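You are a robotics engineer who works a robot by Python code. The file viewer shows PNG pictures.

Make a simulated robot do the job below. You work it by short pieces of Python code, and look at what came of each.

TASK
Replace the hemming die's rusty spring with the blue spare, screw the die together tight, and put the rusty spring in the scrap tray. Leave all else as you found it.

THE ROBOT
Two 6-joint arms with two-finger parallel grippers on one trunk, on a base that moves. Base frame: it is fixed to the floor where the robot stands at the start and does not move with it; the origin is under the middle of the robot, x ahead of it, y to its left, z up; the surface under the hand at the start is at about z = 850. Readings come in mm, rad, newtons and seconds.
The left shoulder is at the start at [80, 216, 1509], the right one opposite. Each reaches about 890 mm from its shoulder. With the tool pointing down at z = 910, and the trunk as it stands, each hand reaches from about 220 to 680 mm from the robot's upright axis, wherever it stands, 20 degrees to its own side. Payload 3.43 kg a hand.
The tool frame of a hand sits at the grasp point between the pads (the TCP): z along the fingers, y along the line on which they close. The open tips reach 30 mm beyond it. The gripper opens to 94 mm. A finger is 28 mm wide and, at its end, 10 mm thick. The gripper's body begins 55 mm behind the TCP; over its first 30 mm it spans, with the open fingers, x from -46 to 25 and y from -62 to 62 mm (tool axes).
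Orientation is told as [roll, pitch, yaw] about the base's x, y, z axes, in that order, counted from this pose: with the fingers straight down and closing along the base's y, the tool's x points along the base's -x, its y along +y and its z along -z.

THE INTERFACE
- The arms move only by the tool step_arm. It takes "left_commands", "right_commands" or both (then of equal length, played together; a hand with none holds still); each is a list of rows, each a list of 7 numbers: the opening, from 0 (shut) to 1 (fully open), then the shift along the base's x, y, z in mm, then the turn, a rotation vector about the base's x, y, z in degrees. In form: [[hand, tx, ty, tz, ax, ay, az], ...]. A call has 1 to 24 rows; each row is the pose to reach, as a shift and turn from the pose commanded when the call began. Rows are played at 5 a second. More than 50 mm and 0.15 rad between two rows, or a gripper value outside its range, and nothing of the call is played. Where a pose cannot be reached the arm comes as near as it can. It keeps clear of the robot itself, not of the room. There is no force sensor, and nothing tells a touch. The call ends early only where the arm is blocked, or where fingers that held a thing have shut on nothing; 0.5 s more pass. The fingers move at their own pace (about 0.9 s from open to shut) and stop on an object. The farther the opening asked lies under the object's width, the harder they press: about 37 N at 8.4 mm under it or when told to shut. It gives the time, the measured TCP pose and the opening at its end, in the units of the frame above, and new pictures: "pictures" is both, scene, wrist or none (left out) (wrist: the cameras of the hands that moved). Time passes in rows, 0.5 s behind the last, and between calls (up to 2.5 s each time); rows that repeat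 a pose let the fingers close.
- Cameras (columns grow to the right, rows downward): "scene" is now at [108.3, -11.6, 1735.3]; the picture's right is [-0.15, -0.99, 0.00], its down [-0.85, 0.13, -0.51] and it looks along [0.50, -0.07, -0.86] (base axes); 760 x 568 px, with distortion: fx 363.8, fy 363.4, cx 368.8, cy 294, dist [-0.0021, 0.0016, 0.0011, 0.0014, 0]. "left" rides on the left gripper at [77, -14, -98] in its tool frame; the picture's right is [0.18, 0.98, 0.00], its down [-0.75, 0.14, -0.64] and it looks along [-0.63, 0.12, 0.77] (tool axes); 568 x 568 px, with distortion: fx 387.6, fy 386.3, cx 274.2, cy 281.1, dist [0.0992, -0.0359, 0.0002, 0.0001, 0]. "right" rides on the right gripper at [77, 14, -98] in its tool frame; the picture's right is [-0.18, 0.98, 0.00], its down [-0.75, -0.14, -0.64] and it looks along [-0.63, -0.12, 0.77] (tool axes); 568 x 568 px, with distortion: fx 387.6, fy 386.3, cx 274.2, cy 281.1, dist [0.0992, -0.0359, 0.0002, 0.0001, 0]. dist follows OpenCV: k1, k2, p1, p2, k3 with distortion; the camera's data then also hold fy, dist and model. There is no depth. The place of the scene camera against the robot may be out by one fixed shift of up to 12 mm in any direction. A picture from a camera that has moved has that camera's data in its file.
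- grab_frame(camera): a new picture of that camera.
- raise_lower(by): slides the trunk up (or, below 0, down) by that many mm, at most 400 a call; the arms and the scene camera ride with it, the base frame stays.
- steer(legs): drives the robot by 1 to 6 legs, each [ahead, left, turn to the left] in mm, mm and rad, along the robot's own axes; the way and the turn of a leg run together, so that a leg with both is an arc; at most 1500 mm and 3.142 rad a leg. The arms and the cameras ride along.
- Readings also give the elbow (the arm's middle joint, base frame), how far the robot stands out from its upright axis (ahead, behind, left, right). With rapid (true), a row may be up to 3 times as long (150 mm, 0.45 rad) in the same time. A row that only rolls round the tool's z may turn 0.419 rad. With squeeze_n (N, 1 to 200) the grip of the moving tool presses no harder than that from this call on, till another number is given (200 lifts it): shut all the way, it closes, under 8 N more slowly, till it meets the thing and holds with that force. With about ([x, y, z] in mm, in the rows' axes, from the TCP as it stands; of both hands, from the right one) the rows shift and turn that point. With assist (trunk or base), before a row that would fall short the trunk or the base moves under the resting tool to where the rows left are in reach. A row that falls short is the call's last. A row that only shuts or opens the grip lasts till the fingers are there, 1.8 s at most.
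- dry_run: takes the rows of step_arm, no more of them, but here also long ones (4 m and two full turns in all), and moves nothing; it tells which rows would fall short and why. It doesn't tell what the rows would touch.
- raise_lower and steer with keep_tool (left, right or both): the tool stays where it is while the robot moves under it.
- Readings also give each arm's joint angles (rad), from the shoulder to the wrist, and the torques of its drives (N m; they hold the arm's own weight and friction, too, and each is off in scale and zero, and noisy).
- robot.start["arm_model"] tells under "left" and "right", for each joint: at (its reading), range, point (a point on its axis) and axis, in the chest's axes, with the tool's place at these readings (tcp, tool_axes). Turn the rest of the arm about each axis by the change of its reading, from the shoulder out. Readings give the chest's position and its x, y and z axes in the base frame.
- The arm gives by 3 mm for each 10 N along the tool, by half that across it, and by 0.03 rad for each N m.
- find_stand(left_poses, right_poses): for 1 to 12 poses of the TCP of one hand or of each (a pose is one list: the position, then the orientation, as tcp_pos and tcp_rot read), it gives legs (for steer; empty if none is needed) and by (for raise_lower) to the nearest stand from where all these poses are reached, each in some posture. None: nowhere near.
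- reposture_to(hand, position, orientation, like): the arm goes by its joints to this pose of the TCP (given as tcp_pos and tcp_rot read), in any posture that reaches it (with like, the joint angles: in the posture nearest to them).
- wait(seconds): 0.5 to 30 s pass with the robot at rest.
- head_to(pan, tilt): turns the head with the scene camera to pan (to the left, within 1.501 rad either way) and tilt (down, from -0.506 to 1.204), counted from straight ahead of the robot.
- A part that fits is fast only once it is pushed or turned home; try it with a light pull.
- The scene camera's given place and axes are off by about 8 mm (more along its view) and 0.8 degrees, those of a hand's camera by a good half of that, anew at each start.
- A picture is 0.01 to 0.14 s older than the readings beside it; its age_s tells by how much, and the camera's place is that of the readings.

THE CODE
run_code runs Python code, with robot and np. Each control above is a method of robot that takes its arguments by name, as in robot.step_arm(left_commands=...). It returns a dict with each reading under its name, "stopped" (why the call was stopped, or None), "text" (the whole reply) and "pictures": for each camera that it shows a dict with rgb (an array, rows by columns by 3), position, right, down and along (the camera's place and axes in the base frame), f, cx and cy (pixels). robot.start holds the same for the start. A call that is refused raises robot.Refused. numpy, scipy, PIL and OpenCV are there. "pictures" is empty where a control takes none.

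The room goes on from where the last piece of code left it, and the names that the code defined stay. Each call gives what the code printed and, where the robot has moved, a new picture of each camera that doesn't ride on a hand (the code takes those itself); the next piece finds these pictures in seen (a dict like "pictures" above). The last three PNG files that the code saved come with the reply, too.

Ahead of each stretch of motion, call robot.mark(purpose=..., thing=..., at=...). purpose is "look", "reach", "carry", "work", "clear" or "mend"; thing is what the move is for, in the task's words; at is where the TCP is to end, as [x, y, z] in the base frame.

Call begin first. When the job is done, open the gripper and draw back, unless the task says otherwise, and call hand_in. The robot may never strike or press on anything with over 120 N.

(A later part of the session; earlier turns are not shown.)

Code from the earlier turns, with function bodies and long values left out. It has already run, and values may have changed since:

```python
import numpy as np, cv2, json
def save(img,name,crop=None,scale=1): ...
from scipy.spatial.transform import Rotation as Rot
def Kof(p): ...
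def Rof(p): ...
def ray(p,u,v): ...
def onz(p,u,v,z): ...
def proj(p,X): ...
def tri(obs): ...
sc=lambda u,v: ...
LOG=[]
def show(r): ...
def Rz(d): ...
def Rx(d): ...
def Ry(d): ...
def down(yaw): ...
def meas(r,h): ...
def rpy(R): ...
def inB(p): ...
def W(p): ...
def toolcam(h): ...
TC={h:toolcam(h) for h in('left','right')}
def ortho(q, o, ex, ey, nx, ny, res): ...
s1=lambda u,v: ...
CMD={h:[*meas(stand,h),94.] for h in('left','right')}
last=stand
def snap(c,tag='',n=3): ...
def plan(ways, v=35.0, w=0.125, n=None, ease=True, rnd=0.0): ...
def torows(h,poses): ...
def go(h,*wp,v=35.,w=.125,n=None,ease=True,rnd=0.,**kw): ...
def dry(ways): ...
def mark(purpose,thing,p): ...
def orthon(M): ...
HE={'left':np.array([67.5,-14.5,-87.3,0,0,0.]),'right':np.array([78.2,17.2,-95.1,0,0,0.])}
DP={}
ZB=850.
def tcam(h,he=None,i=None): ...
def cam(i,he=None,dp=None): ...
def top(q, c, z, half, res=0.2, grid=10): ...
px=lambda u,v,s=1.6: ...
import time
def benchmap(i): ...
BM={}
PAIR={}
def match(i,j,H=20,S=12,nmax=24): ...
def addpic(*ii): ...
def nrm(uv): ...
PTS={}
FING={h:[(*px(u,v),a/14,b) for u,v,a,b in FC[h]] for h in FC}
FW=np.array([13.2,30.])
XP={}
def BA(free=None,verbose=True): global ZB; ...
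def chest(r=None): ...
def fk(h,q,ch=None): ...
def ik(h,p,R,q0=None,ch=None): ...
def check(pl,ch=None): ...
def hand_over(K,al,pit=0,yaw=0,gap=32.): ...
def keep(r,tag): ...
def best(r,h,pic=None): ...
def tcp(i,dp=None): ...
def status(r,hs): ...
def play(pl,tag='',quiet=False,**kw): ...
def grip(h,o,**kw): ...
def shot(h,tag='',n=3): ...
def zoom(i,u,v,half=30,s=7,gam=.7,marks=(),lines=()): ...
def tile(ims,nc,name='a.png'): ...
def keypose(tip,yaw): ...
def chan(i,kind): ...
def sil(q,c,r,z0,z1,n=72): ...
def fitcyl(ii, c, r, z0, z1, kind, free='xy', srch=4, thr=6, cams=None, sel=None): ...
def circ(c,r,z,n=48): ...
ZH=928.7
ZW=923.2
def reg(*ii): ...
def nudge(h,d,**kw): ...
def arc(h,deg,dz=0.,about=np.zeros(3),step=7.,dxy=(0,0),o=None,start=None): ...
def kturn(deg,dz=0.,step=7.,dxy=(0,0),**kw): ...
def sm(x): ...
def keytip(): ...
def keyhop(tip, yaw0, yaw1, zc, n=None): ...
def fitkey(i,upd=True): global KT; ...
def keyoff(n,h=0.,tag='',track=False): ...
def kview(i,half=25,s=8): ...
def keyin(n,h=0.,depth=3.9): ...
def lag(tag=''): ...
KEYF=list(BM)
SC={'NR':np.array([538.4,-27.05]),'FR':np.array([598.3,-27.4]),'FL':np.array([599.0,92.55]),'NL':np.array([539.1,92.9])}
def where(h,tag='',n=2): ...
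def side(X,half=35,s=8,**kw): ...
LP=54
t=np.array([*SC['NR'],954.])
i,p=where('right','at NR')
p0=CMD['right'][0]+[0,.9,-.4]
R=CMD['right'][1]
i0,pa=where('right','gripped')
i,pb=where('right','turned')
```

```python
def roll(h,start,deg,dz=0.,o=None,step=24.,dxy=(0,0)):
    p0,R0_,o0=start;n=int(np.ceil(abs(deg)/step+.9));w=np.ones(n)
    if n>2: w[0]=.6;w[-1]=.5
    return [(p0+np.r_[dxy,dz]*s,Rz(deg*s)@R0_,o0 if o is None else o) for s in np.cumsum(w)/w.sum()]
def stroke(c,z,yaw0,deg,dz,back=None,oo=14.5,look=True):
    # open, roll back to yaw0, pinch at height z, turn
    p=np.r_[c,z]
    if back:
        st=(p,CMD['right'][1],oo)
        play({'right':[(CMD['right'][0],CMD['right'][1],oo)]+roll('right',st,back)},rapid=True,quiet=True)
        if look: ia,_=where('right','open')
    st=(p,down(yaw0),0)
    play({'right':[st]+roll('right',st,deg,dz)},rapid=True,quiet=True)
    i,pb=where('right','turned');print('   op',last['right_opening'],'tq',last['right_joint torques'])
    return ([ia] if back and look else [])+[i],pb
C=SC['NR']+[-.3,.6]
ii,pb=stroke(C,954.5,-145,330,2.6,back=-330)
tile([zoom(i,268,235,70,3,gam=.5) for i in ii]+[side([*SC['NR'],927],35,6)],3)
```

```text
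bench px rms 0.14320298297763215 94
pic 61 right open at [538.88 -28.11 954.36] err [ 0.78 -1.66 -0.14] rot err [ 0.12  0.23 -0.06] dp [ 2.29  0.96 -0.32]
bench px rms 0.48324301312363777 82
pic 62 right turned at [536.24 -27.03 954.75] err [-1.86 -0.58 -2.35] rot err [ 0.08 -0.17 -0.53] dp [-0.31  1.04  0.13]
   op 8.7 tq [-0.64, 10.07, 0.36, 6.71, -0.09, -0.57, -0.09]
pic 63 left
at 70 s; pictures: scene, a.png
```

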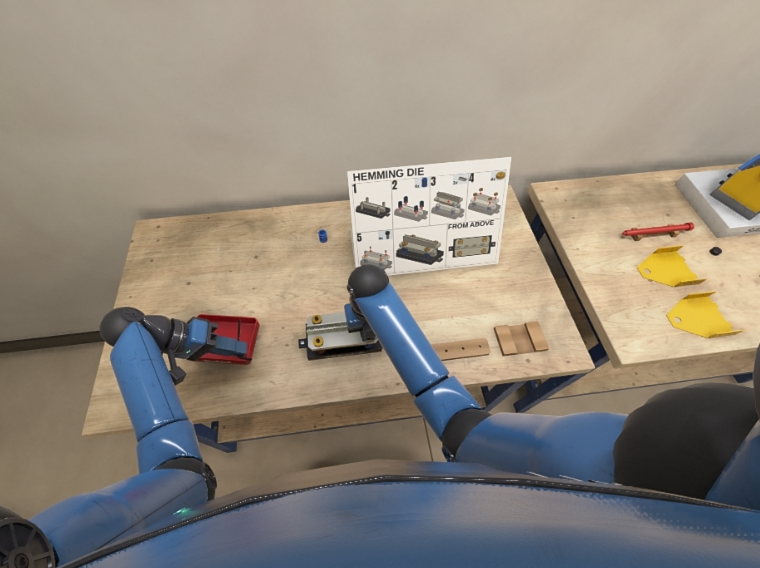

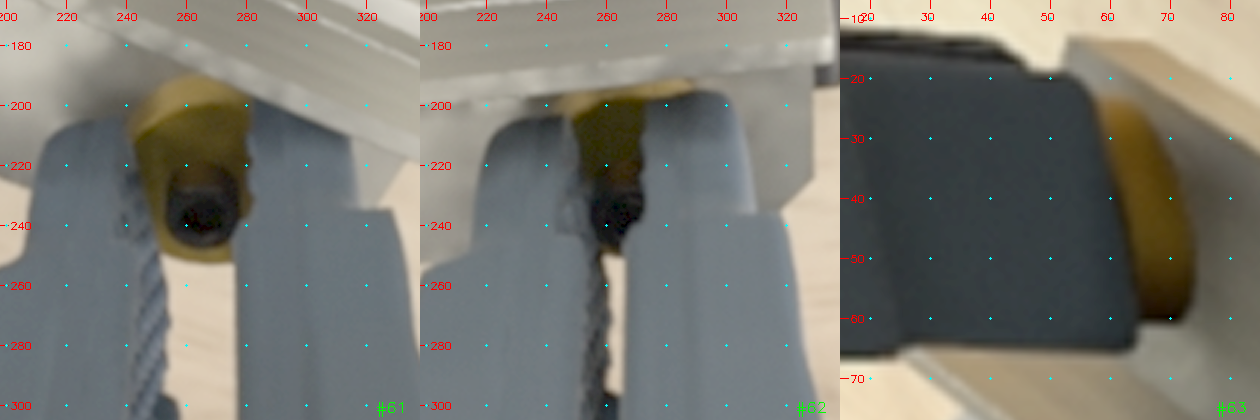

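```python
C=SC['NR']+[-.5,1.0]
ii,pb=stroke(C,955.2,-145,330,2.8,back=-330)
tile([zoom(i,268,235,42,5,gam=.5) for i in [56,61]+ii]+[side([*SC['NR'],927],35,6)],3)
```

```text
bench px rms 0.1649824318317235 68
pic 64 right open at [538.9  -27.78 955.33] err [ 1.   -1.73  0.13] rot err [-0.05  0.1   0.24] dp [ 2.14  0.51 -0.05]
bench px rms 0.24311025654041557 94
pic 65 right turned at [537.57 -27.54 955.61] err [-0.33 -1.49 -2.39] rot err [ 0.19 -0.23  0.06] dp [ 0.98 -0.3   0.38]
   op 8.4 tq [0.19, 10.97, 0.74, 7.56, -0.4, -0.4, 0.01]
pic 66 left
at 78 s; pictures: scene, a.png
```

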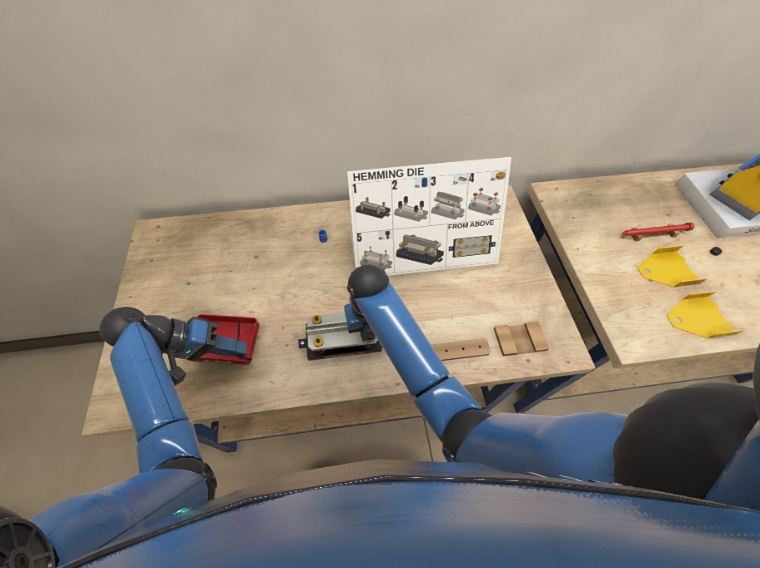

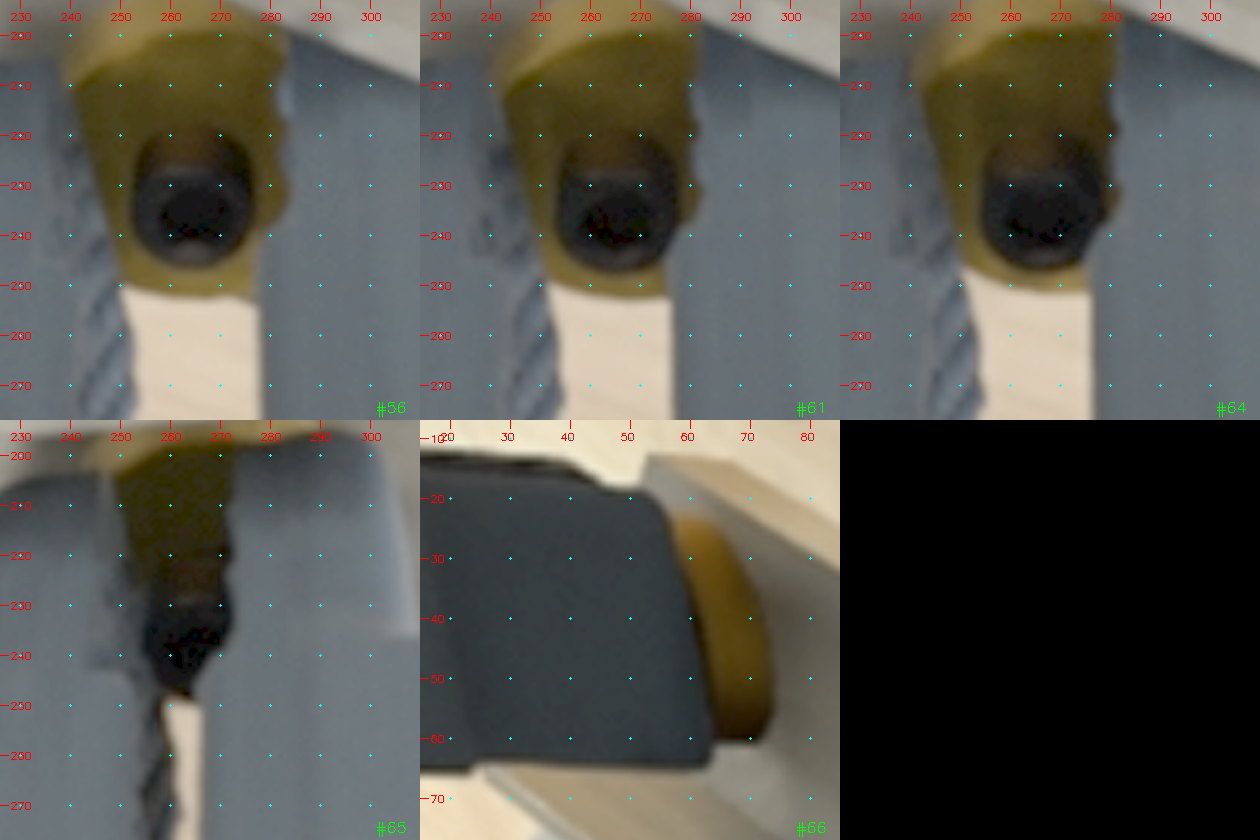

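```python
p=np.r_[C,955.8];oo=15.5
play({'right':[(CMD['right'][0],CMD['right'][1],oo)]+roll('right',(p,CMD['right'][1],oo),-81.5)},rapid=True)
j=shot('left',n=4);ia,_=where('right','open',4)
print(fitcyl(j,SC['NR']+[0,.7],4.8,925,930.6,'dark','xh',3,cams=[cam(LP)]));e=fitcyl.edges
print(fitcyl(54,SC['NR']+[0,.7],4.8,925,930.6,'dark','xh',3,cams=[cam(LP)]))
tile([zoom(54,55,42,25,10),zoom(j,55,42,25,10,lines=e),zoom(ia,268,235,50,5,gam=.5)],3)
```

```text
r p [535.78 -28.68 955.4 ] rpy [ -0.04   0.   103.2 ] dp [-2.12 -2.63 -0.4 ] dr [ 0.01 -0.04 -0.3 ] op 15.4 chest z 1508.4 
   q [-0.38, 0.136, 0.0, 1.569, 0.0, -1.705, -1.408] tq [-0.39, 11.36, 0.74, 6.66, 0.02, 0.09, -0.1]
pic 67 left 
bench px rms 0.2913349240497658 38
pic 68 right open at [536.1  -29.46 954.94] err [-1.8  -3.41 -0.86] rot err [ 0.03 -0.07 -0.04] dp [ 0.74 -0.61  0.02]
{'x': 538.42, 'y': -26.35, 'r': 4.8, 'b': 925.0, 't': 930.6, 'h': 1.05, 'n': 36, 'med': 0.1}
{'x': 538.53, 'y': -26.35, 'r': 4.8, 'b': 925.0, 't': 930.6, 'h': -1.35, 'n': 50, 'med': 0.2}
at 80 s; pictures: scene, a.png
```

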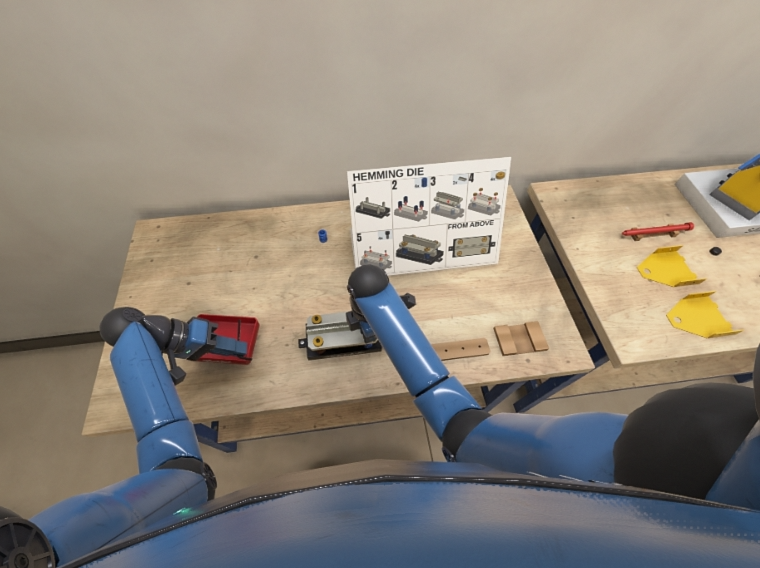

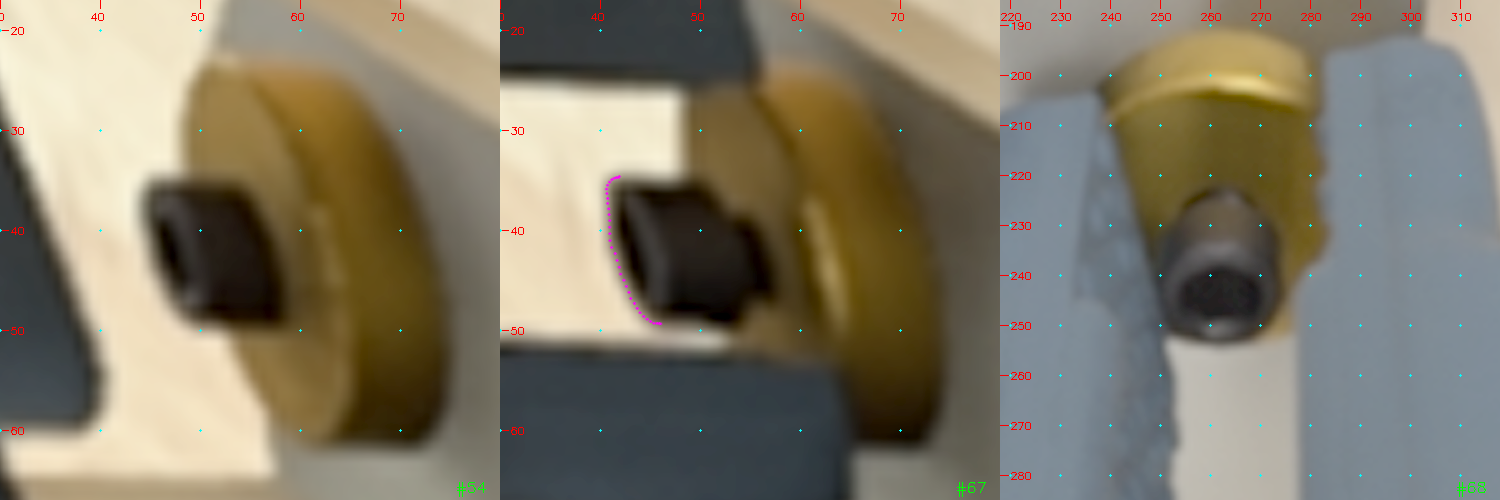

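```python
C=SC['NR']+[.2,1.9]
st=(np.r_[C,956.4],CMD['right'][1],oo)
play({'right':roll('right',st,-248.5)},rapid=True,quiet=True);ia,_=where('right','open')
ii,pb=stroke(C,956.4,-145,330,2.8)
tile([zoom(i,268,235,42,5,gam=.5) for i in [ia]+ii]+[side([*SC['NR'],927],35,6)],3)
```

```text
bench px rms 0.1681907791610013 84
pic 69 right open at [539.44 -26.19 956.14] err [ 0.84 -1.04 -0.26] rot err [-0.01  0.27  0.4 ] dp [ 2.54  1.07 -0.02]
bench px rms 0.18198614293789775 84
pic 70 right turned at [537.82 -27.34 956.39] err [-0.78 -2.19 -2.81] rot err [ 0.08 -0.27 -0.03] dp [ 1.51  0.17 -0.37]
   op 8.7 tq [-1.05, 11.83, 0.28, 7.76, 0.24, -0.35, -0.04]
pic 71 left
at 86 s; pictures: scene, a.png
```

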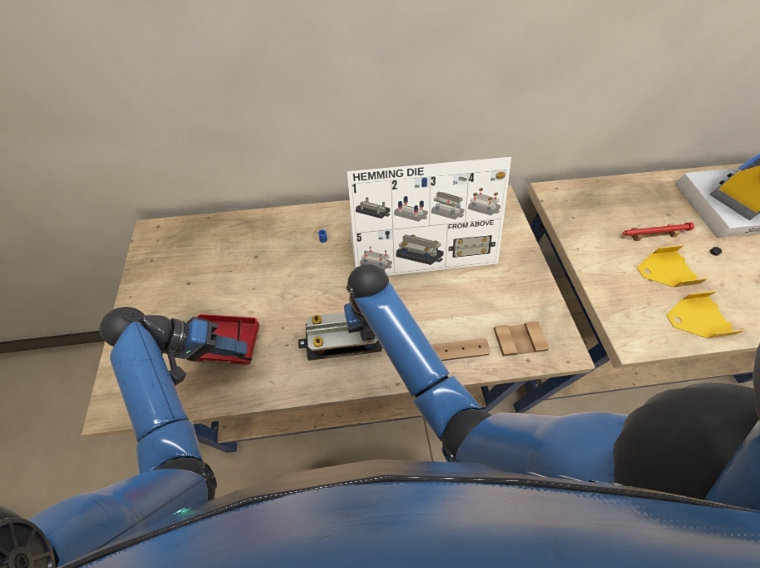

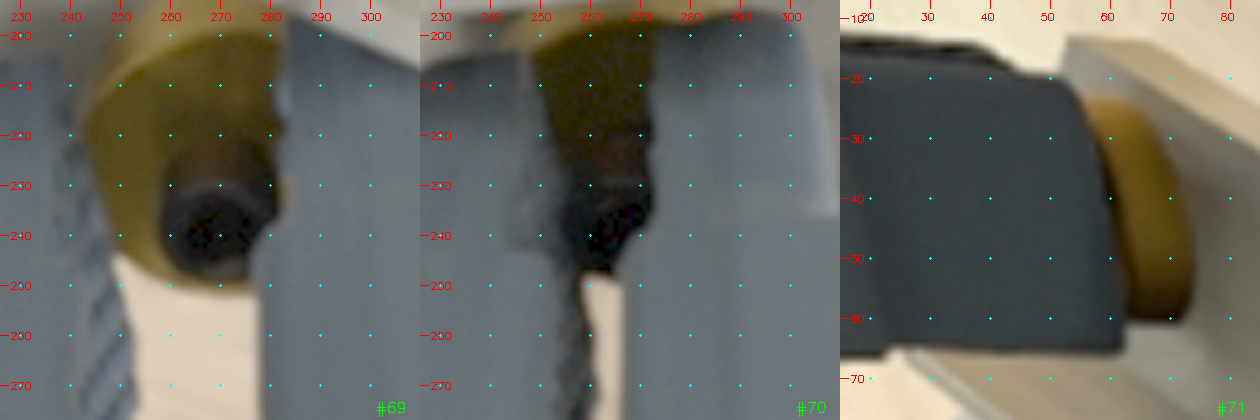

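```python
C=SC['NR']+[0,1.6]
ii,pb=stroke(C,957.3,-145,330,2.8,back=-330,oo=15.5)
tile([zoom(i,268,235,42,5,gam=.5) for i in ii]+[side([*SC['NR'],927],35,6)],3)
```

```text
bench px rms 0.14722843808161715 64
pic 72 right open at [538.58 -26.66 956.4 ] err [ 0.18 -1.21 -0.9 ] rot err [-0.05  0.14  0.35] dp [2.18 0.22 0.08]
bench px rms 0.17815076079052497 80
pic 73 right turned at [536.72 -26.96 960.1 ] err [-1.68 -1.51 -0.  ] rot err [ 0.15 -0.23 -0.13] dp [ 1.59 -0.02  0.18]
   op 8.4 tq [-0.36, 11.51, 0.0, 7.35, 0.05, 0.11, 0.03]
pic 74 left
at 95 s; pictures: scene, a.png
```

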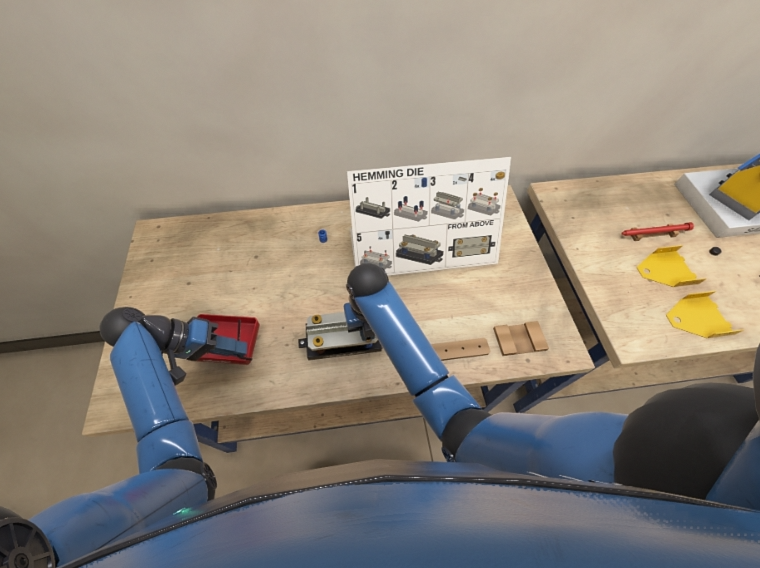

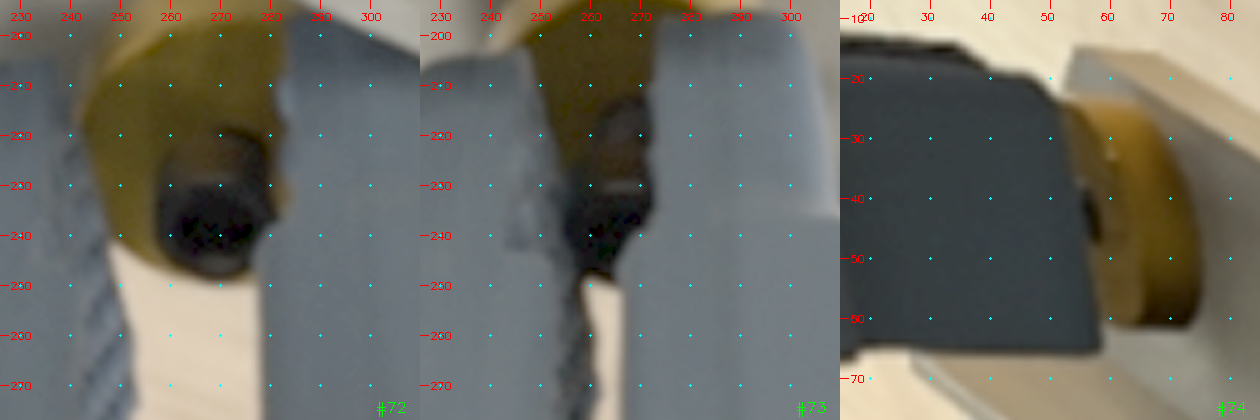

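```python
HOLE={}
for k,(u,v) in enumerate([(841,336),(770,279),(691,214),(601,138)],1):
    c=onz(cam(6),*px(u,v),859)
    ii={1:[6,19,20],2:[6,19,53],3:[6,7,19],4:[6,7]}[k]
    f=fitcyl(ii,c,3.3,859,859,'dark','xyrh',4);print(k,f);HOLE[k]=np.array([f['x'],f['y']])
mark('carry','near right screw',[*HOLE[1],892])
go('right',(CMD['right'][0]+[0,0,22],None,None),v=10)
i,p=where('right','screw lifted')
print(last['right_opening'])
tile([zoom(i,268,215,42,7,gam=.5),side([*SC['NR'],935],42,7)],2)
```

```text
1 {'x': 497.67, 'y': -180.76, 'r': 3.34, 'b': 859.0, 't': 859.0, 'h': -0.01, 'n': 213, 'med': 0.11}
2 {'x': 497.43, 'y': -224.67, 'r': 3.21, 'b': 859.0, 't': 859.0, 'h': -0.01, 'n': 216, 'med': 0.1}
3 {'x': 497.19, 'y': -268.66, 'r': 3.21, 'b': 859.0, 't': 859.0, 'h': -0.07, 'n': 216, 'med': 0.11}
4 {'x': 497.03, 'y': -312.74, 'r': 3.27, 'b': 859.0, 't': 859.0, 'h': 0.12, 'n': 144, 'med': 0.2}
r p [538.27 -27.85 982.12] rpy [  -0.16    0.16 -175.24] dp [-0.13 -2.4   0.02] dr [ 0.18 -0.14 -0.24] op 8.4 chest z 1507.8 
   q [-0.379, 0.145, 0.0, 1.642, 0.002, -1.784, -2.833] tq [-0.26, 11.06, 0.24, 6.94, -0.03, 0.0, -0.03]
bench px rms 0.1402589626186734 106
pic 75 right screw lifted at [539.56 -28.35 981.52] err [ 1.16 -2.9  -0.58] rot err [ 0.21 -0.17 -0.18] dp [ 1.2  -0.32 -0.49]
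8.4
pic 76 left
at 96 s; pictures: scene, a.png
```

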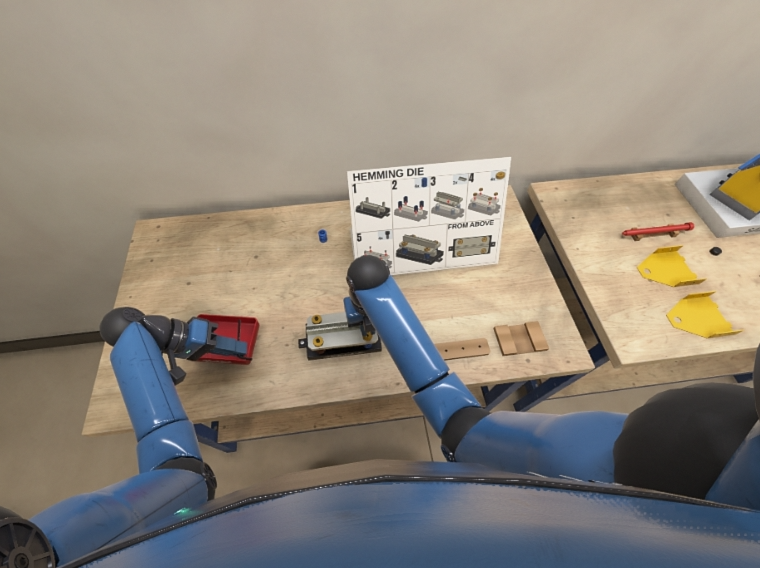

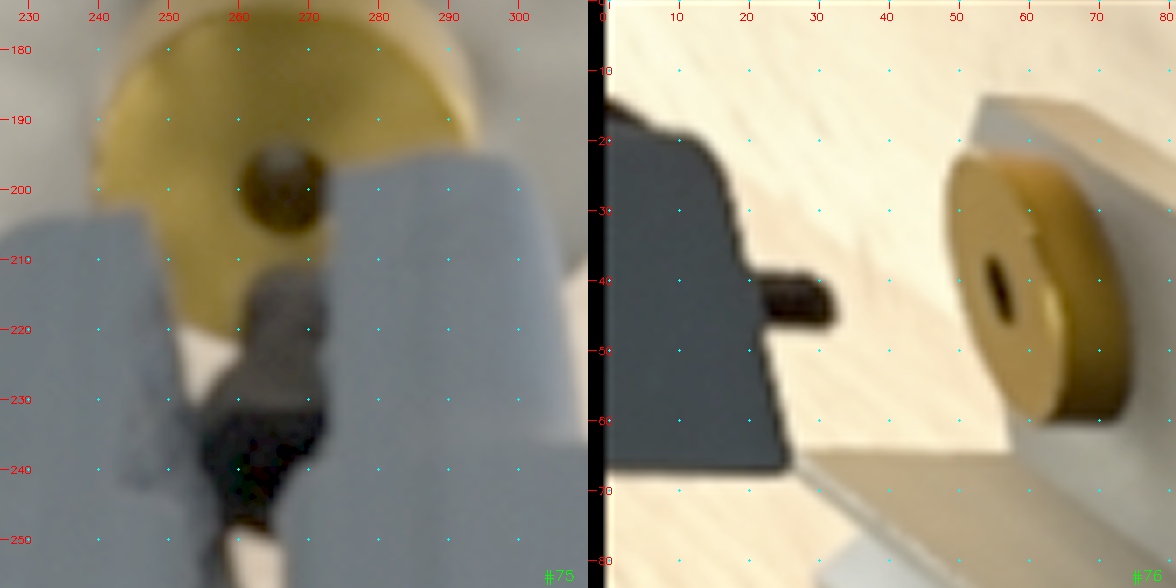

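```python
def ony(q,u,v,y):
    o,d=ray(q,u,v);return o+d*(y-o[1])/d[1]
X=ony(cam(LP),32.3,43,-28.35+.7+2.6);print('tip',X,'tool z',981.5-X[2])
def shank(i,z=39.5,c=(0,0),r=2.75):
    f=fitcyl(i,c,r,z,28,'dark','xy',3,thr=3,cams=[tcam('right')],sel=lambda e,far:(~far)&(e[:,1]<.55))
    print('shank',f);return np.array([f['x'],f['y'],z])
ST=shank(75,981.5-X[2]);im0=zoom(75,266,222,30,8,gam=.5,lines=fitcyl.edges)
R=down(135);t=np.r_[HOLE[1],859+3.]-R@ST
pl=plan({'right':[([515,-115,980],down(155),0),(t+[0,0,35],R,0),(t+[0,0,5],R,0),(t,R,0)]},v=30,w=.14,rnd=.8);assert check(pl)
play(pl)
i,p=where('right','over hole 1');ST=shank(i,ST[2],ST[:2]);p,R=tcp(i);print('tip-hole',p+R@ST-np.r_[HOLE[1],859])
tile([im0,zoom(i,266,222,30,8,gam=.6,lines=fitcyl.edges+[proj(cam(i),circ(HOLE[1],3.3,859,16))])],2);save(LOG[i]['rgb'],'b.png',None,1.4)
```

```text
tip [538.95 -25.05 940.1 ] tool z 41.396555172636
shank {'x': -0.66, 'y': -0.32, 'r': 2.75, 'b': 41.4, 't': 28.0, 'h': 0.0, 'n': 20, 'med': 0.01}
check right 9 rows, min margin (0.2, 4) end q [ 0.   -0.05  0.    1.62  0.   -1.57 -2.35]
r p [ 496.91 -182.58  901.53] rpy [  0.22   0.05 135.27] dp [-1.   -1.13 -1.87] dr [-0.19  0.12  0.27] op 8.4 chest z 1507.8 
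   q [0.007, -0.052, 0.0, 1.621, -0.003, -1.571, -2.356] tq [-0.46, 6.77, 0.59, 6.75, -0.12, 0.19, 0.07]
bench px rms 0.12282002822806484 92
pic 77 right over hole 1 at [ 497.26 -183.43  902.16] err [-0.65 -1.98 -1.24] rot err [-0.14  0.09  0.25] dp [ 1.25 -0.7   0.54]
shank {'x': 0.01, 'y': -1.96, 'r': 2.75, 'b': 41.4, 't': 28.0, 'h': 0.0, 'n': 21, 'med': 0.13}
tip-hole [ 0.91 -1.38  1.76]
at 98 s; pictures: scene, a.png, b.png
```

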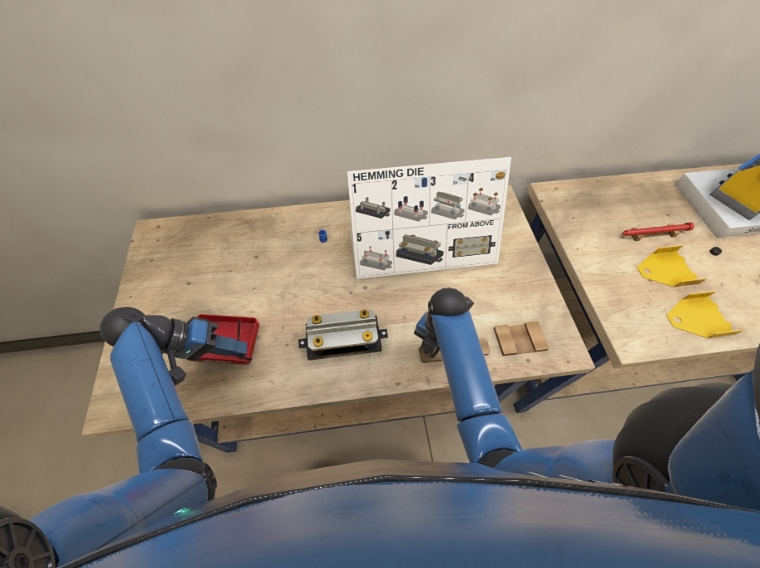

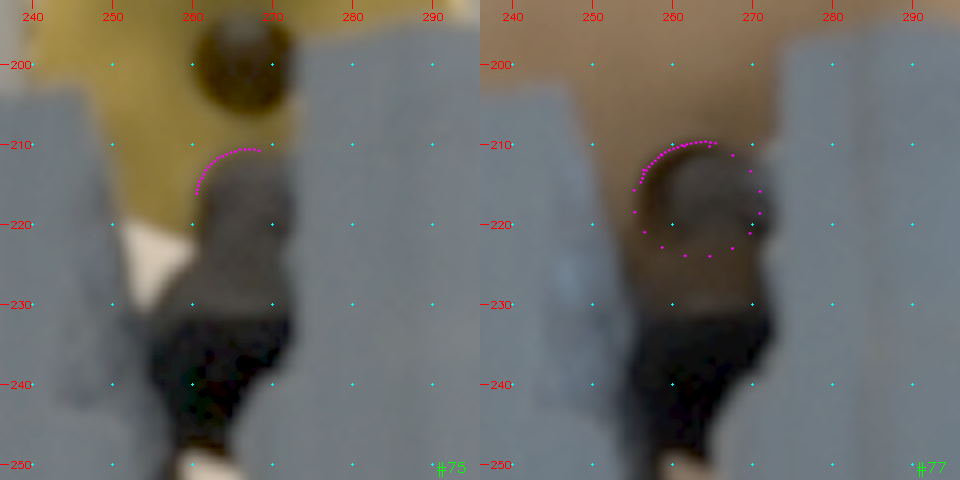

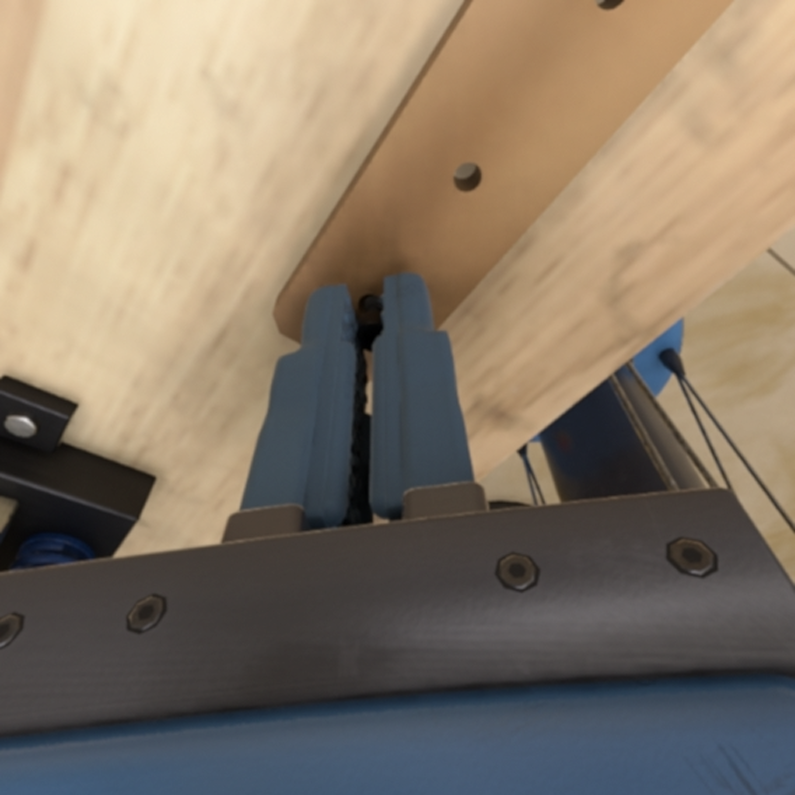

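```python
ST=np.array([-.66,-.32,41.4])
def tipoff(X,tag=''):
    i,p=where('right',tag);p,R=tcp(i);d=p+R@ST-np.array(X);print('   tip-target',d);return i,d
def align(X,clear=1.,tol=.55,tries=2):
    i,d=tipoff(X);ii=[i]
    for _ in range(tries):
        if np.hypot(*d[:2])<tol: break
        nudge('right',np.r_[-.9*d[:2],clear-d[2]],n=1 if abs(clear-d[2])<3 else 2,quiet=True);i,d=tipoff(X);ii.append(i)
    return ii,d
def sview(i,X=None,r=3.3): return zoom(i,266,222,30,6,gam=.6,lines=[proj(cam(i),circ(X,r,X[2],12))] if X is not None else [])
X=np.r_[HOLE[1],859];ii,d=align(X)
p0,R,_=CMD['right'];c=p0+np.r_[-.8*d[:2],-d[2]]
play({'right':[(c+[0,0,z],R,0) for z in(.4,-1.5,-3.5)]});i,d=tipoff(X);ii.append(i)
tile([sview(i,X) for i in ii],4)
```

```text
bench px rms 0.1321956277835551 94
pic 78 right  at [ 497.28 -183.35  902.12] err [-0.63 -1.89 -1.27] rot err [-0.16  0.12  0.24] dp [ 1.27 -0.62  0.5 ]
   tip-target [-0.71 -2.01  1.72]
bench px rms 0.12543621011968834 74
pic 79 right  at [ 498.17 -182.09  901.39] err [-0.38 -2.44 -1.28] rot err [-0.17  0.13  0.29] dp [ 1.06 -1.05 -0.18]
   tip-target [ 0.16 -0.76  0.99]
bench px rms 0.13461047096276282 70
pic 80 right  at [ 498.25 -181.2   901.83] err [-0.16 -2.24 -0.86] rot err [-0.14  0.14  0.31] dp [ 1.29 -0.21  0.58]
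   tip-target [0.23 0.15 1.43]
r p [ 497.   -180.89  896.64] rpy [  0.25   0.02 135.31] dp [-1.22 -1.81 -1.12] dr [-0.19  0.16  0.31] op 8.4 chest z 1507.8 
   q [0.002, -0.049, 0.0, 1.602, -0.003, -1.557, -2.351] tq [-0.34, 7.63, 0.54, 7.27, -0.07, 0.1, 0.01]
bench px rms 0.15312229005108918 90
pic 81 right  at [ 498.22 -181.13  897.38] err [-0.   -2.05 -0.37] rot err [-0.14  0.09  0.29] dp [1.36 0.04 0.62]
   tip-target [ 0.24  0.22 -3.02]
at 100 s; pictures: scene, a.png
```

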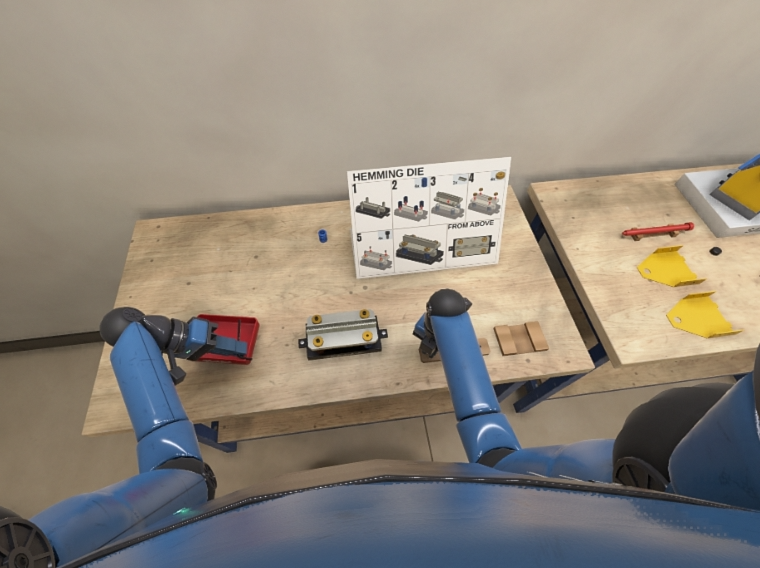

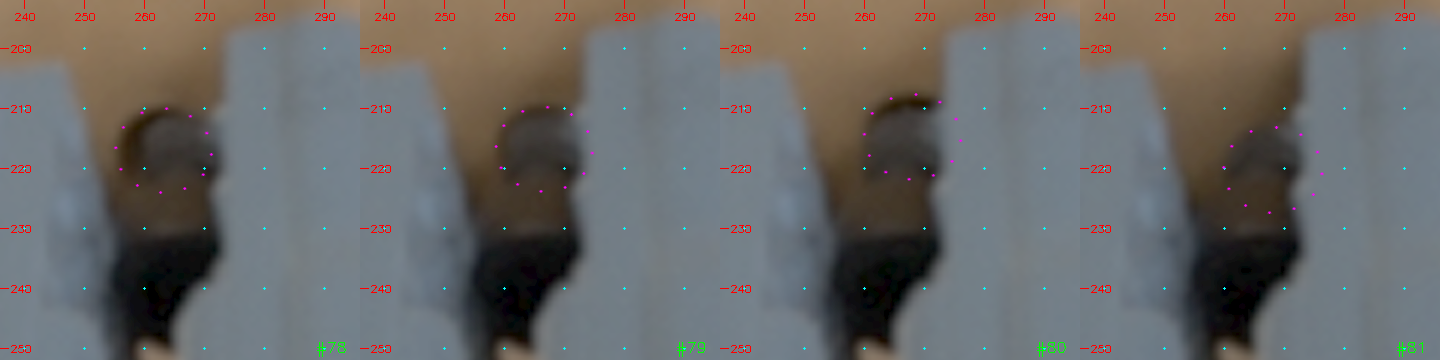

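```python
nudge('right',[-.1,-.1,-6.6],n=2);i,d=tipoff(X)
CMD['right'][0]=CMD['right'][0]+[0,-2,-.4]
Y0={'NR':-146,'FR':-149,'FL':-136,'NL':-132}
def to_screw(n,z=954.):
    p0,R,_=CMD['right'];y0=rpy(R)[2];y0=y0+360 if y0<-100 else y0;t=np.r_[SC[n],z+16];y1=Y0[n]
    mark('clear','screw in the strip',p0+[0,0,25])
    play({'right':[(p0,R,15.5),(p0+[0,0,8],R,15.5),(p0+[0,0,25],R,15.5)]},quiet=True)
    i,_=where('right','released')
    a=p0+[0,0,25];m=lambda s,z:np.r_[(a+(t-a)*s)[:2],z]
    pl=plan({'right':[(m(.25,965),down(y0+(y1-y0)*.33),15.5),(m(.65,988),down(y0+(y1-y0)*.68),15.5),(m(1,982),down(y1+3),15.5),(t,down(y1),15.5)]},v=20,w=.4,rnd=1.)
    assert check(pl);mark('reach',NAME[n]+' screw',np.r_[SC[n],z]);play(pl,rapid=True,quiet=True)
    j,p=where('right','over '+n)
    e=p-CMD['right'][0];go('right',(np.r_[SC[n],z]-e*[.8,.8,.8],None,15.5),v=9,quiet=True)
    k,p=where('right','at '+n);print('off',p-np.r_[SC[n],z])
    return [i,j,k],p
NAME={'NR':'near right','FR':'far right','FL':'far left','NL':'near left'}
ii,p=to_screw('FR')
tile([zoom(i,268,225,50,5,gam=.5) for i in ii[:2]]+[zoom(ii[2],268,225,50,5,gam=.5,lines=[proj(tcam('right'),circ((0,0),4.8,p[2]-929.1,24))])],3)
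```

```text
r p [ 497.32 -181.29  890.78] rpy [  0.2    0.07 135.31] dp [-0.8  -2.11 -0.37] dr [-0.19  0.09  0.31] op 8.4 chest z 1507.8 
   q [0.002, -0.045, 0.0, 1.58, -0.003, -1.536, -2.351] tq [-0.93, 8.28, 0.47, 6.56, -0.07, 0.16, 0.03]
bench px rms 0.14567535515324131 70
pic 82 right  at [ 498.15 -181.05  891.22] err [ 0.03 -1.87  0.07] rot err [-0.15  0.1   0.28] dp [ 1.23 -0.08  0.42]
   tip-target [ 0.16  0.29 -9.18]
bench px rms 0.11590753729109443 86
pic 83 right released at [ 497.24 -179.72  915.71] err [-0.88  1.46 -0.05] rot err [-0.15  0.06 -0.17] dp [ 1.64  0.22 -0.39]
check right 14 rows, min margin (0.06, 5) end q [-0.33  0.31  0.    1.38  0.   -1.69  2.94]
bench px rms 0.1311072687322074 188
pic 84 right over FR at [597.69 -27.45 968.86] err [-0.61 -0.05 -1.14] rot err [-0.02 -0.1   0.01] dp [ 1.29  0.79 -0.27]
bench px rms 0.1266604754908471 174
pic 85 right at FR at [597.8  -27.85 954.48] err [-0.99 -0.48 -0.43] rot err [-0.15 -0.08 -0.01] dp [1.81 1.12 1.23]
off [-0.5  -0.45  0.48]
at 106 s; pictures: scene, a.png
```

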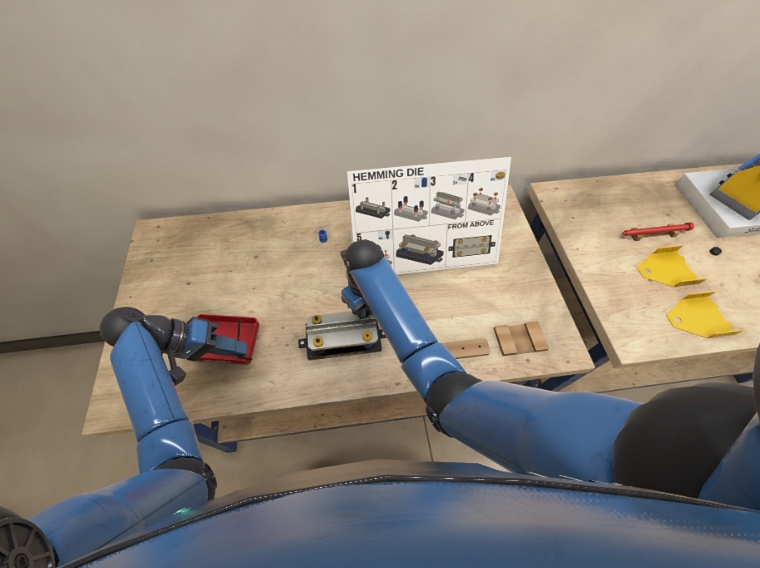

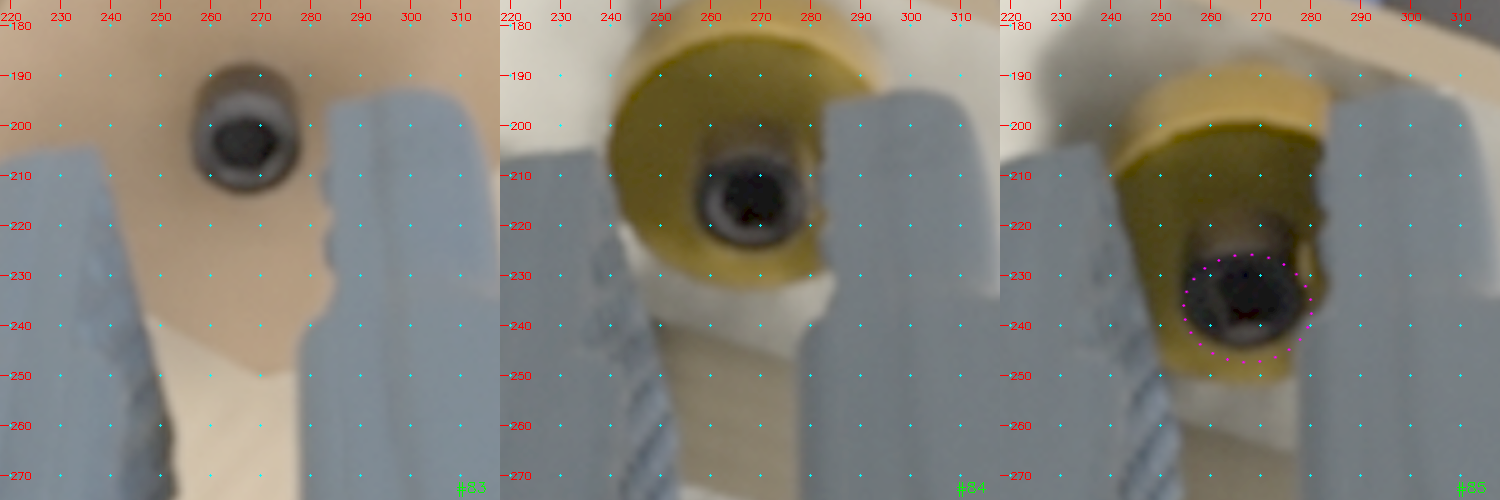

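```python
import inspect
FW=np.r_[FW[:2],0.,0.,0.]
def BA(free=None,verbose=False):
    global ZB
    allp=sorted(set(BM)|{i for o in PTS.values() for i in o});glob=free is None;free=allp if glob else list(free)
    prs=[(i,j,nrm(m[:,:2]),nrm(m[:,2:])) for (i,j),m in PAIR.items() if i in free or j in free]
    pts={n:{i:nrm(uv)[0] for i,uv in o.items()} for n,o in PTS.items() if len(o)>1 and any(i in free for i in o)}
    G0=np.r_[HE['left'],HE['right'],ZB,FW];NG=len(G0)
    x0=np.r_[G0 if glob else [],np.concatenate([DP.get(i,np.zeros(6)) for i in free])];ng=NG if glob else 0
    for i in allp: tcp(i)
    cache={}
    def f(x,rep=False):
        g=x[:NG] if glob else G0;he={'left':g[:6],'right':g[6:12]};zb=g[12];C={};res=[]
        for i in allp:
            d=x[ng+6*free.index(i):][:6] if i in free else DP.get(i,np.zeros(6));h=LOG[i]['cam'];key=(i,d.tobytes(),he[h].tobytes())
            if key not in cache: q=cam(i,he[h],d);cache[key]=(q['position'],Rof(q))
            C[i]=cache[key]
            if i in free: res.append(d/np.array([.5,.5,.45,.07,.07,.07])/(1.5 if i<3 else 1))
        e=[]
        for i,j,a,b in prs:
            da=a@C[i][1].T;db=b@C[j][1].T;ta=(zb-C[i][0][2])/da[:,2:];tb=(zb-C[j][0][2])/db[:,2:]
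            e.append((((C[i][0]+da*ta)-(C[j][0]+db*tb))[:,:2]/np.hypot(ta,tb)*387/.25).ravel())
        e=np.concatenate(e) if e else np.zeros(1);res.append(e/(1+(e/2)**2)**.35)
        for n,o in pts.items():
            D=np.array([C[i][1]@v for i,v in o.items()]);D/=np.linalg.norm(D,axis=1)[:,None];O=np.array([C[i][0] for i in o])
            M=np.eye(3)-D[:,:,None]*D[:,None,:];X=np.linalg.solve(M.sum(0),np.einsum('kij,kj->i',M,O))
            wv=1/np.linalg.norm(X-O,axis=1);Mw=M*wv[:,None,None]**2;X=np.linalg.solve(Mw.sum(0),np.einsum('kij,kj->i',Mw,O))
            r_=np.einsum('kij,kj->ki',M,X-O)/np.linalg.norm(X-O,axis=1)[:,None]*387;res.append(r_.ravel()/.5)
            if rep: XP[n]=X
        if glob:
            for k,h in enumerate(he):
                q=tcam(h,he[h]);F=np.array(FING[h]);r_=(proj(q,np.c_[F[:,2]*g[13]+g[15],F[:,3]+g[16+k],np.full(len(F),g[14])])-F[:,:2]).ravel();res.append(r_/.8)
                res.append((he[h]-np.r_[TC[h]['position'],0,0,0])/np.array([6,4,6,.5,.5,.5]))
            res.append([(g[13]-13.3)/.6,(g[14]-30)/.7,(zb-850)/5,g[15]/1.5,g[16]/.7,g[17]/.7])
        if rep:
            BA.rms=np.sqrt(np.mean(np.minimum(e**2,25)))*.25
            if glob or BA.rms>.3 or len(e)<30: print('bench px rms',BA.rms.round(2),len(e))
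        return np.concatenate(res)
    x=x0.copy()
    for it in range(10):
        r0=f(x);J=np.array([(f(x+1e-4*e_)-r0)/1e-4 for e_ in np.eye(len(x))]).T;cache.clear()
        dx=-np.linalg.solve(J.T@J,J.T@r0);t=1
        while t>.01 and (f(x+t*dx)**2).sum()>(r0**2).sum(): t/=2
        x=x+t*dx
        if abs(t*dx).max()<.01: break
    sd=np.sqrt(np.diag(np.linalg.inv(J.T@J)));f(x,True)
    if glob:
        HE['left'],HE['right'],ZB=x[:6].copy(),x[6:12].copy(),x[12];FW[:]=x[13:NG];print('HE',HE,'ZB',ZB,FW,'\nsd',sd[:NG])
    for k,i in enumerate(free): DP[i]=x[ng+6*k:][:6].copy()
addpic(75,77,84,85);KEYF=list(BM);BA()
print({j:DP[j][:3].round(1).tolist() for j in KEYF})
def remap():
    for n,ii in(('NR',[11,12,19,20]),('FR',[2,11,12,19]),('FL',[4,46])):
        f=fitcyl(ii,SC[n],4.8,ZW,ZH,'dark','xyrh' if n!='FL' else 'xyr',3.5);print(n,f);SC[n]=np.array([f['x'],f['y']])
    SC['NL']=SC['NR']+SC['FL']-SC['FR'];print(SC['NL'],fitcyl([54],SC['NL'],4.8,ZW+.3,ZH+.3,'dark','xh',3))
    for k,ii in{1:[6,19,20],2:[6,19,53,77],3:[6,7,19],4:[6,7]}.items():
        f=fitcyl(ii,HOLE[k],3.3,859,859,'dark','xyrh',4);print(k,f);HOLE[k]=np.array([f['x'],f['y']])
remap()
print(tcp(85)[0]-np.r_[SC['FR'],954],tcp(85)[0]-CMD['right'][0]);fitkey(49);print(shank(75,41.4))
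```

```text
75 {6: 3, 11: 9, 19: 24, 20: 14, 53: 10, 32: 8}
77 {11: 12, 19: 12, 20: 19, 53: 11, 75: 15}
84 {2: 21, 5: 5, 11: 14, 12: 9, 19: 11, 20: 15, 53: 9, 34: 18, 75: 5, 77: 10}
85 {2: 18, 5: 3, 11: 11, 12: 15, 19: 10, 20: 15, 53: 11, 34: 15, 75: 6, 77: 10, 84: 24}
bench px rms 0.11 1968
HE {'left': array([ 68.86, -14.5 , -89.68,   0.1 ,   0.11,  -0.27]), 'right': array([ 80.03,  16.84, -97.63,   0.02,   0.21,   0.15])} ZB 848.9016758645763 [13.38 27.94  1.47  0.18  0.13] 
sd [0.22 0.26 0.39 0.04 0.04 0.04 0.19 0.21 0.37 0.03 0.03 0.04 0.36 0.11 0.4  0.22 0.25 0.21]
{1: [0.3, 0.3, -0.1], 2: [0.7, 0.6, 0.1], 4: [0.4, 0.2, -0.1], 5: [0.1, 0.4, 0.3], 6: [-0.2, 0.6, -0.0], 7: [0.1, 0.1, -0.2], 8: [-0.1, -0.2, -0.1], 11: [-0.7, -0.5, -0.5], 12: [0.2, -0.0, -0.7], 19: [-0.3, -0.1, 0.2], 20: [-0.3, -0.7, -0.2], 53: [0.1, -0.4, -0.1], 54: [-0.4, 0.4, -0.3], 32: [-0.1, 0.8, 0.0], 34: [0.5, 0.2, 0.5], 46: [-0.1, -0.8, 0.9], 48: [-0.1, -0.6, -0.3], 75: [-0.1, -0.3, -0.4], 77: [-0.0, -0.2, 0.3], 84: [-0.0, 0.3, -0.4], 85: [0.5, 0.6, 1.1]}
NR {'x': 537.81, 'y': -27.02, 'r': 4.8, 'b': 923.2, 't': 928.7, 'h': -0.02, 'n': 263, 'med': 0.1}
FR {'x': 597.86, 'y': -27.38, 'r': 4.75, 'b': 923.2, 't': 928.7, 'h': -0.02, 'n': 272, 'med': 0.2}
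FL {'x': 598.26, 'y': 92.79, 'r': 4.79, 'b': 923.2, 't': 928.7, 'h': 0.0, 'n': 122, 'med': 0.1}
[538.21  93.15] {'x': 538.38, 'y': 93.15, 'r': 4.8, 'b': 923.5, 't': 929.0, 'h': 0.06, 'n': 72, 'med': 0.08}
1 {'x': 497.02, 'y': -181.07, 'r': 3.35, 'b': 859.0, 't': 859.0, 'h': -0.12, 'n': 213, 'med': 0.1}
2 {'x': 496.74, 'y': -225.09, 'r': 3.3, 'b': 859.0, 't': 859.0, 'h': -0.07, 'n': 273, 'med': 0.19}
3 {'x': 496.53, 'y': -269.18, 'r': 3.22, 'b': 859.0, 't': 859.0, 'h': -0.14, 'n': 216, 'med': 0.1}
4 {'x': 496.38, 'y': -313.35, 'r': 3.28, 'b': 859.0, 't': 859.0, 'h': 0.05, 'n': 144, 'med': 0.2}
[-1.4  -0.97  0.38] [-2.33 -0.98 -0.53]
key tip [20.16 -0.52 48.4 ] res 0.16
shank {'x': 0.24, 'y': -0.29, 'r': 2.75, 'b': 41.4, 't': 28.0, 'h': 0.0, 'n': 20, 'med': 0.0}
[ 0.24 -0.29 41.4 ]
at 106 s; pictures: none, as the robot has not moved
```

```python
def unscrew(n,p,k0=0,kmax=5):
    y0=Y0[n];ii=[];away=.3 if n[0]=='F' else -.3
    for k in range(k0,kmax):
        z=954+.8*k
        if k>0:
            c=np.r_[CMD['right'][0][:2],unscrew.z+.8];R=CMD['right'][1]
            play({'right':[(CMD['right'][0],R,15.5)]+roll('right',(c,R,15.5),-335)},rapid=True,quiet=True)
            i,p=where('right','open');ii.append(i)
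        off=p-np.r_[SC[n]+[away,0],z];print('   off',off)
        assert np.linalg.norm(off)<3.5
        c=CMD['right'][0]-off*(.85 if k==0 else .55);unscrew.z=c[2]
        mark('work','unscrew the '+NAME[n]+' screw',c)
        st=(c,down(y0),0)
        play({'right':[(c,down(y0),15.5),st]+roll('right',st,335,1.2 if k<4 else 3.0)},rapid=True,quiet=True)
        i,pb=where('right','turned');print(k,'   rise',(pb[2]-z).round(2),'op',last['right_opening'],'tq',last['right_joint torques'])
        assert 7<last['right_opening']<10
    return ii+[i],pb[2]-z
ii,rise=unscrew('FR',tcp(85)[0])
tile([zoom(i,268,235,42,5,gam=.5) for i in ii]+[side([*SC['FR'],927],35,6)],3)
```

```text
off [-1.7  -0.97  0.38]
pic 86 right turned at [598.22 -27.6  955.84] err [-2.01 -1.05  0.06] rot err [-0.32  0.16 -0.26] dp [0.52 0.2  0.71]
0    rise 1.84 op 8.7 tq [-1.83, 15.25, 0.81, 8.09, 0.67, 0.77, 0.02]
pic 87 right open at [598.24 -26.58 954.65] err [-1.99 -0.04 -0.74] rot err [-0.13  0.09 -0.18] dp [ 0.81  0.5  -0.11]
   off [ 0.08  0.8  -0.15]
pic 88 right turned at [598.17 -27.72 956.23] err [-2.02 -0.74 -0.44] rot err [-0.11 -0.19 -0.21] dp [0.55 0.07 0.05]
1    rise 1.43 op 8.3 tq [-1.36, 16.41, 0.4, 7.81, 0.66, 0.2, 0.08]
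pic 89 right open at [599.55 -26.36 956.23] err [-0.64  0.62 -0.04] rot err [-0.14  0.15  0.15] dp [ 0.77  0.09 -0.04]
   off [1.39 1.02 0.63]
pic 90 right turned at [598.49 -27.67 957.02] err [-0.94 -0.12 -0.11] rot err [-0.12  0.04 -0.8 ] dp [0.33 0.46 0.43]
2    rise 1.42 op 8.8 tq [-1.57, 16.29, -0.29, 8.13, 0.44, 0.6, 0.02]
pic 91 right open at [597.53 -27.51 956.83] err [-1.9   0.04  0.1 ] rot err [ 0.02  0.16 -0.03] dp [1.19 0.54 0.45]
   off [-0.63 -0.13  0.43]
pic 92 right turned at [597.65 -27.86 957.53] err [-2.12 -0.38 -0.16] rot err [ 0.14  0.13 -0.43] dp [ 0.57 -0.2   0.37]
3    rise 1.13 op 8.5 tq [0.85, 16.31, 0.73, 7.89, -0.72, 0.38, 0.01]
pic 93 right open at [598.89 -27.65 957.01] err [-0.89 -0.18 -0.28] rot err [-0.05  0.21 -0.26] dp [0.34 0.05 0.78]
   off [ 0.73 -0.27 -0.19]
pic 94 right turned at [598.52 -27.4  959.02] err [-0.85 -0.08 -1.38] rot err [-0.12 -0.19 -0.9 ] dp [0.12 0.43 0.2 ]
4    rise 1.82 op 8.3 tq [-0.79, 15.2, 0.24, 7.75, -0.01, -0.17, 0.01]
pic 95 left
at 143 s; pictures: scene, a.png
```

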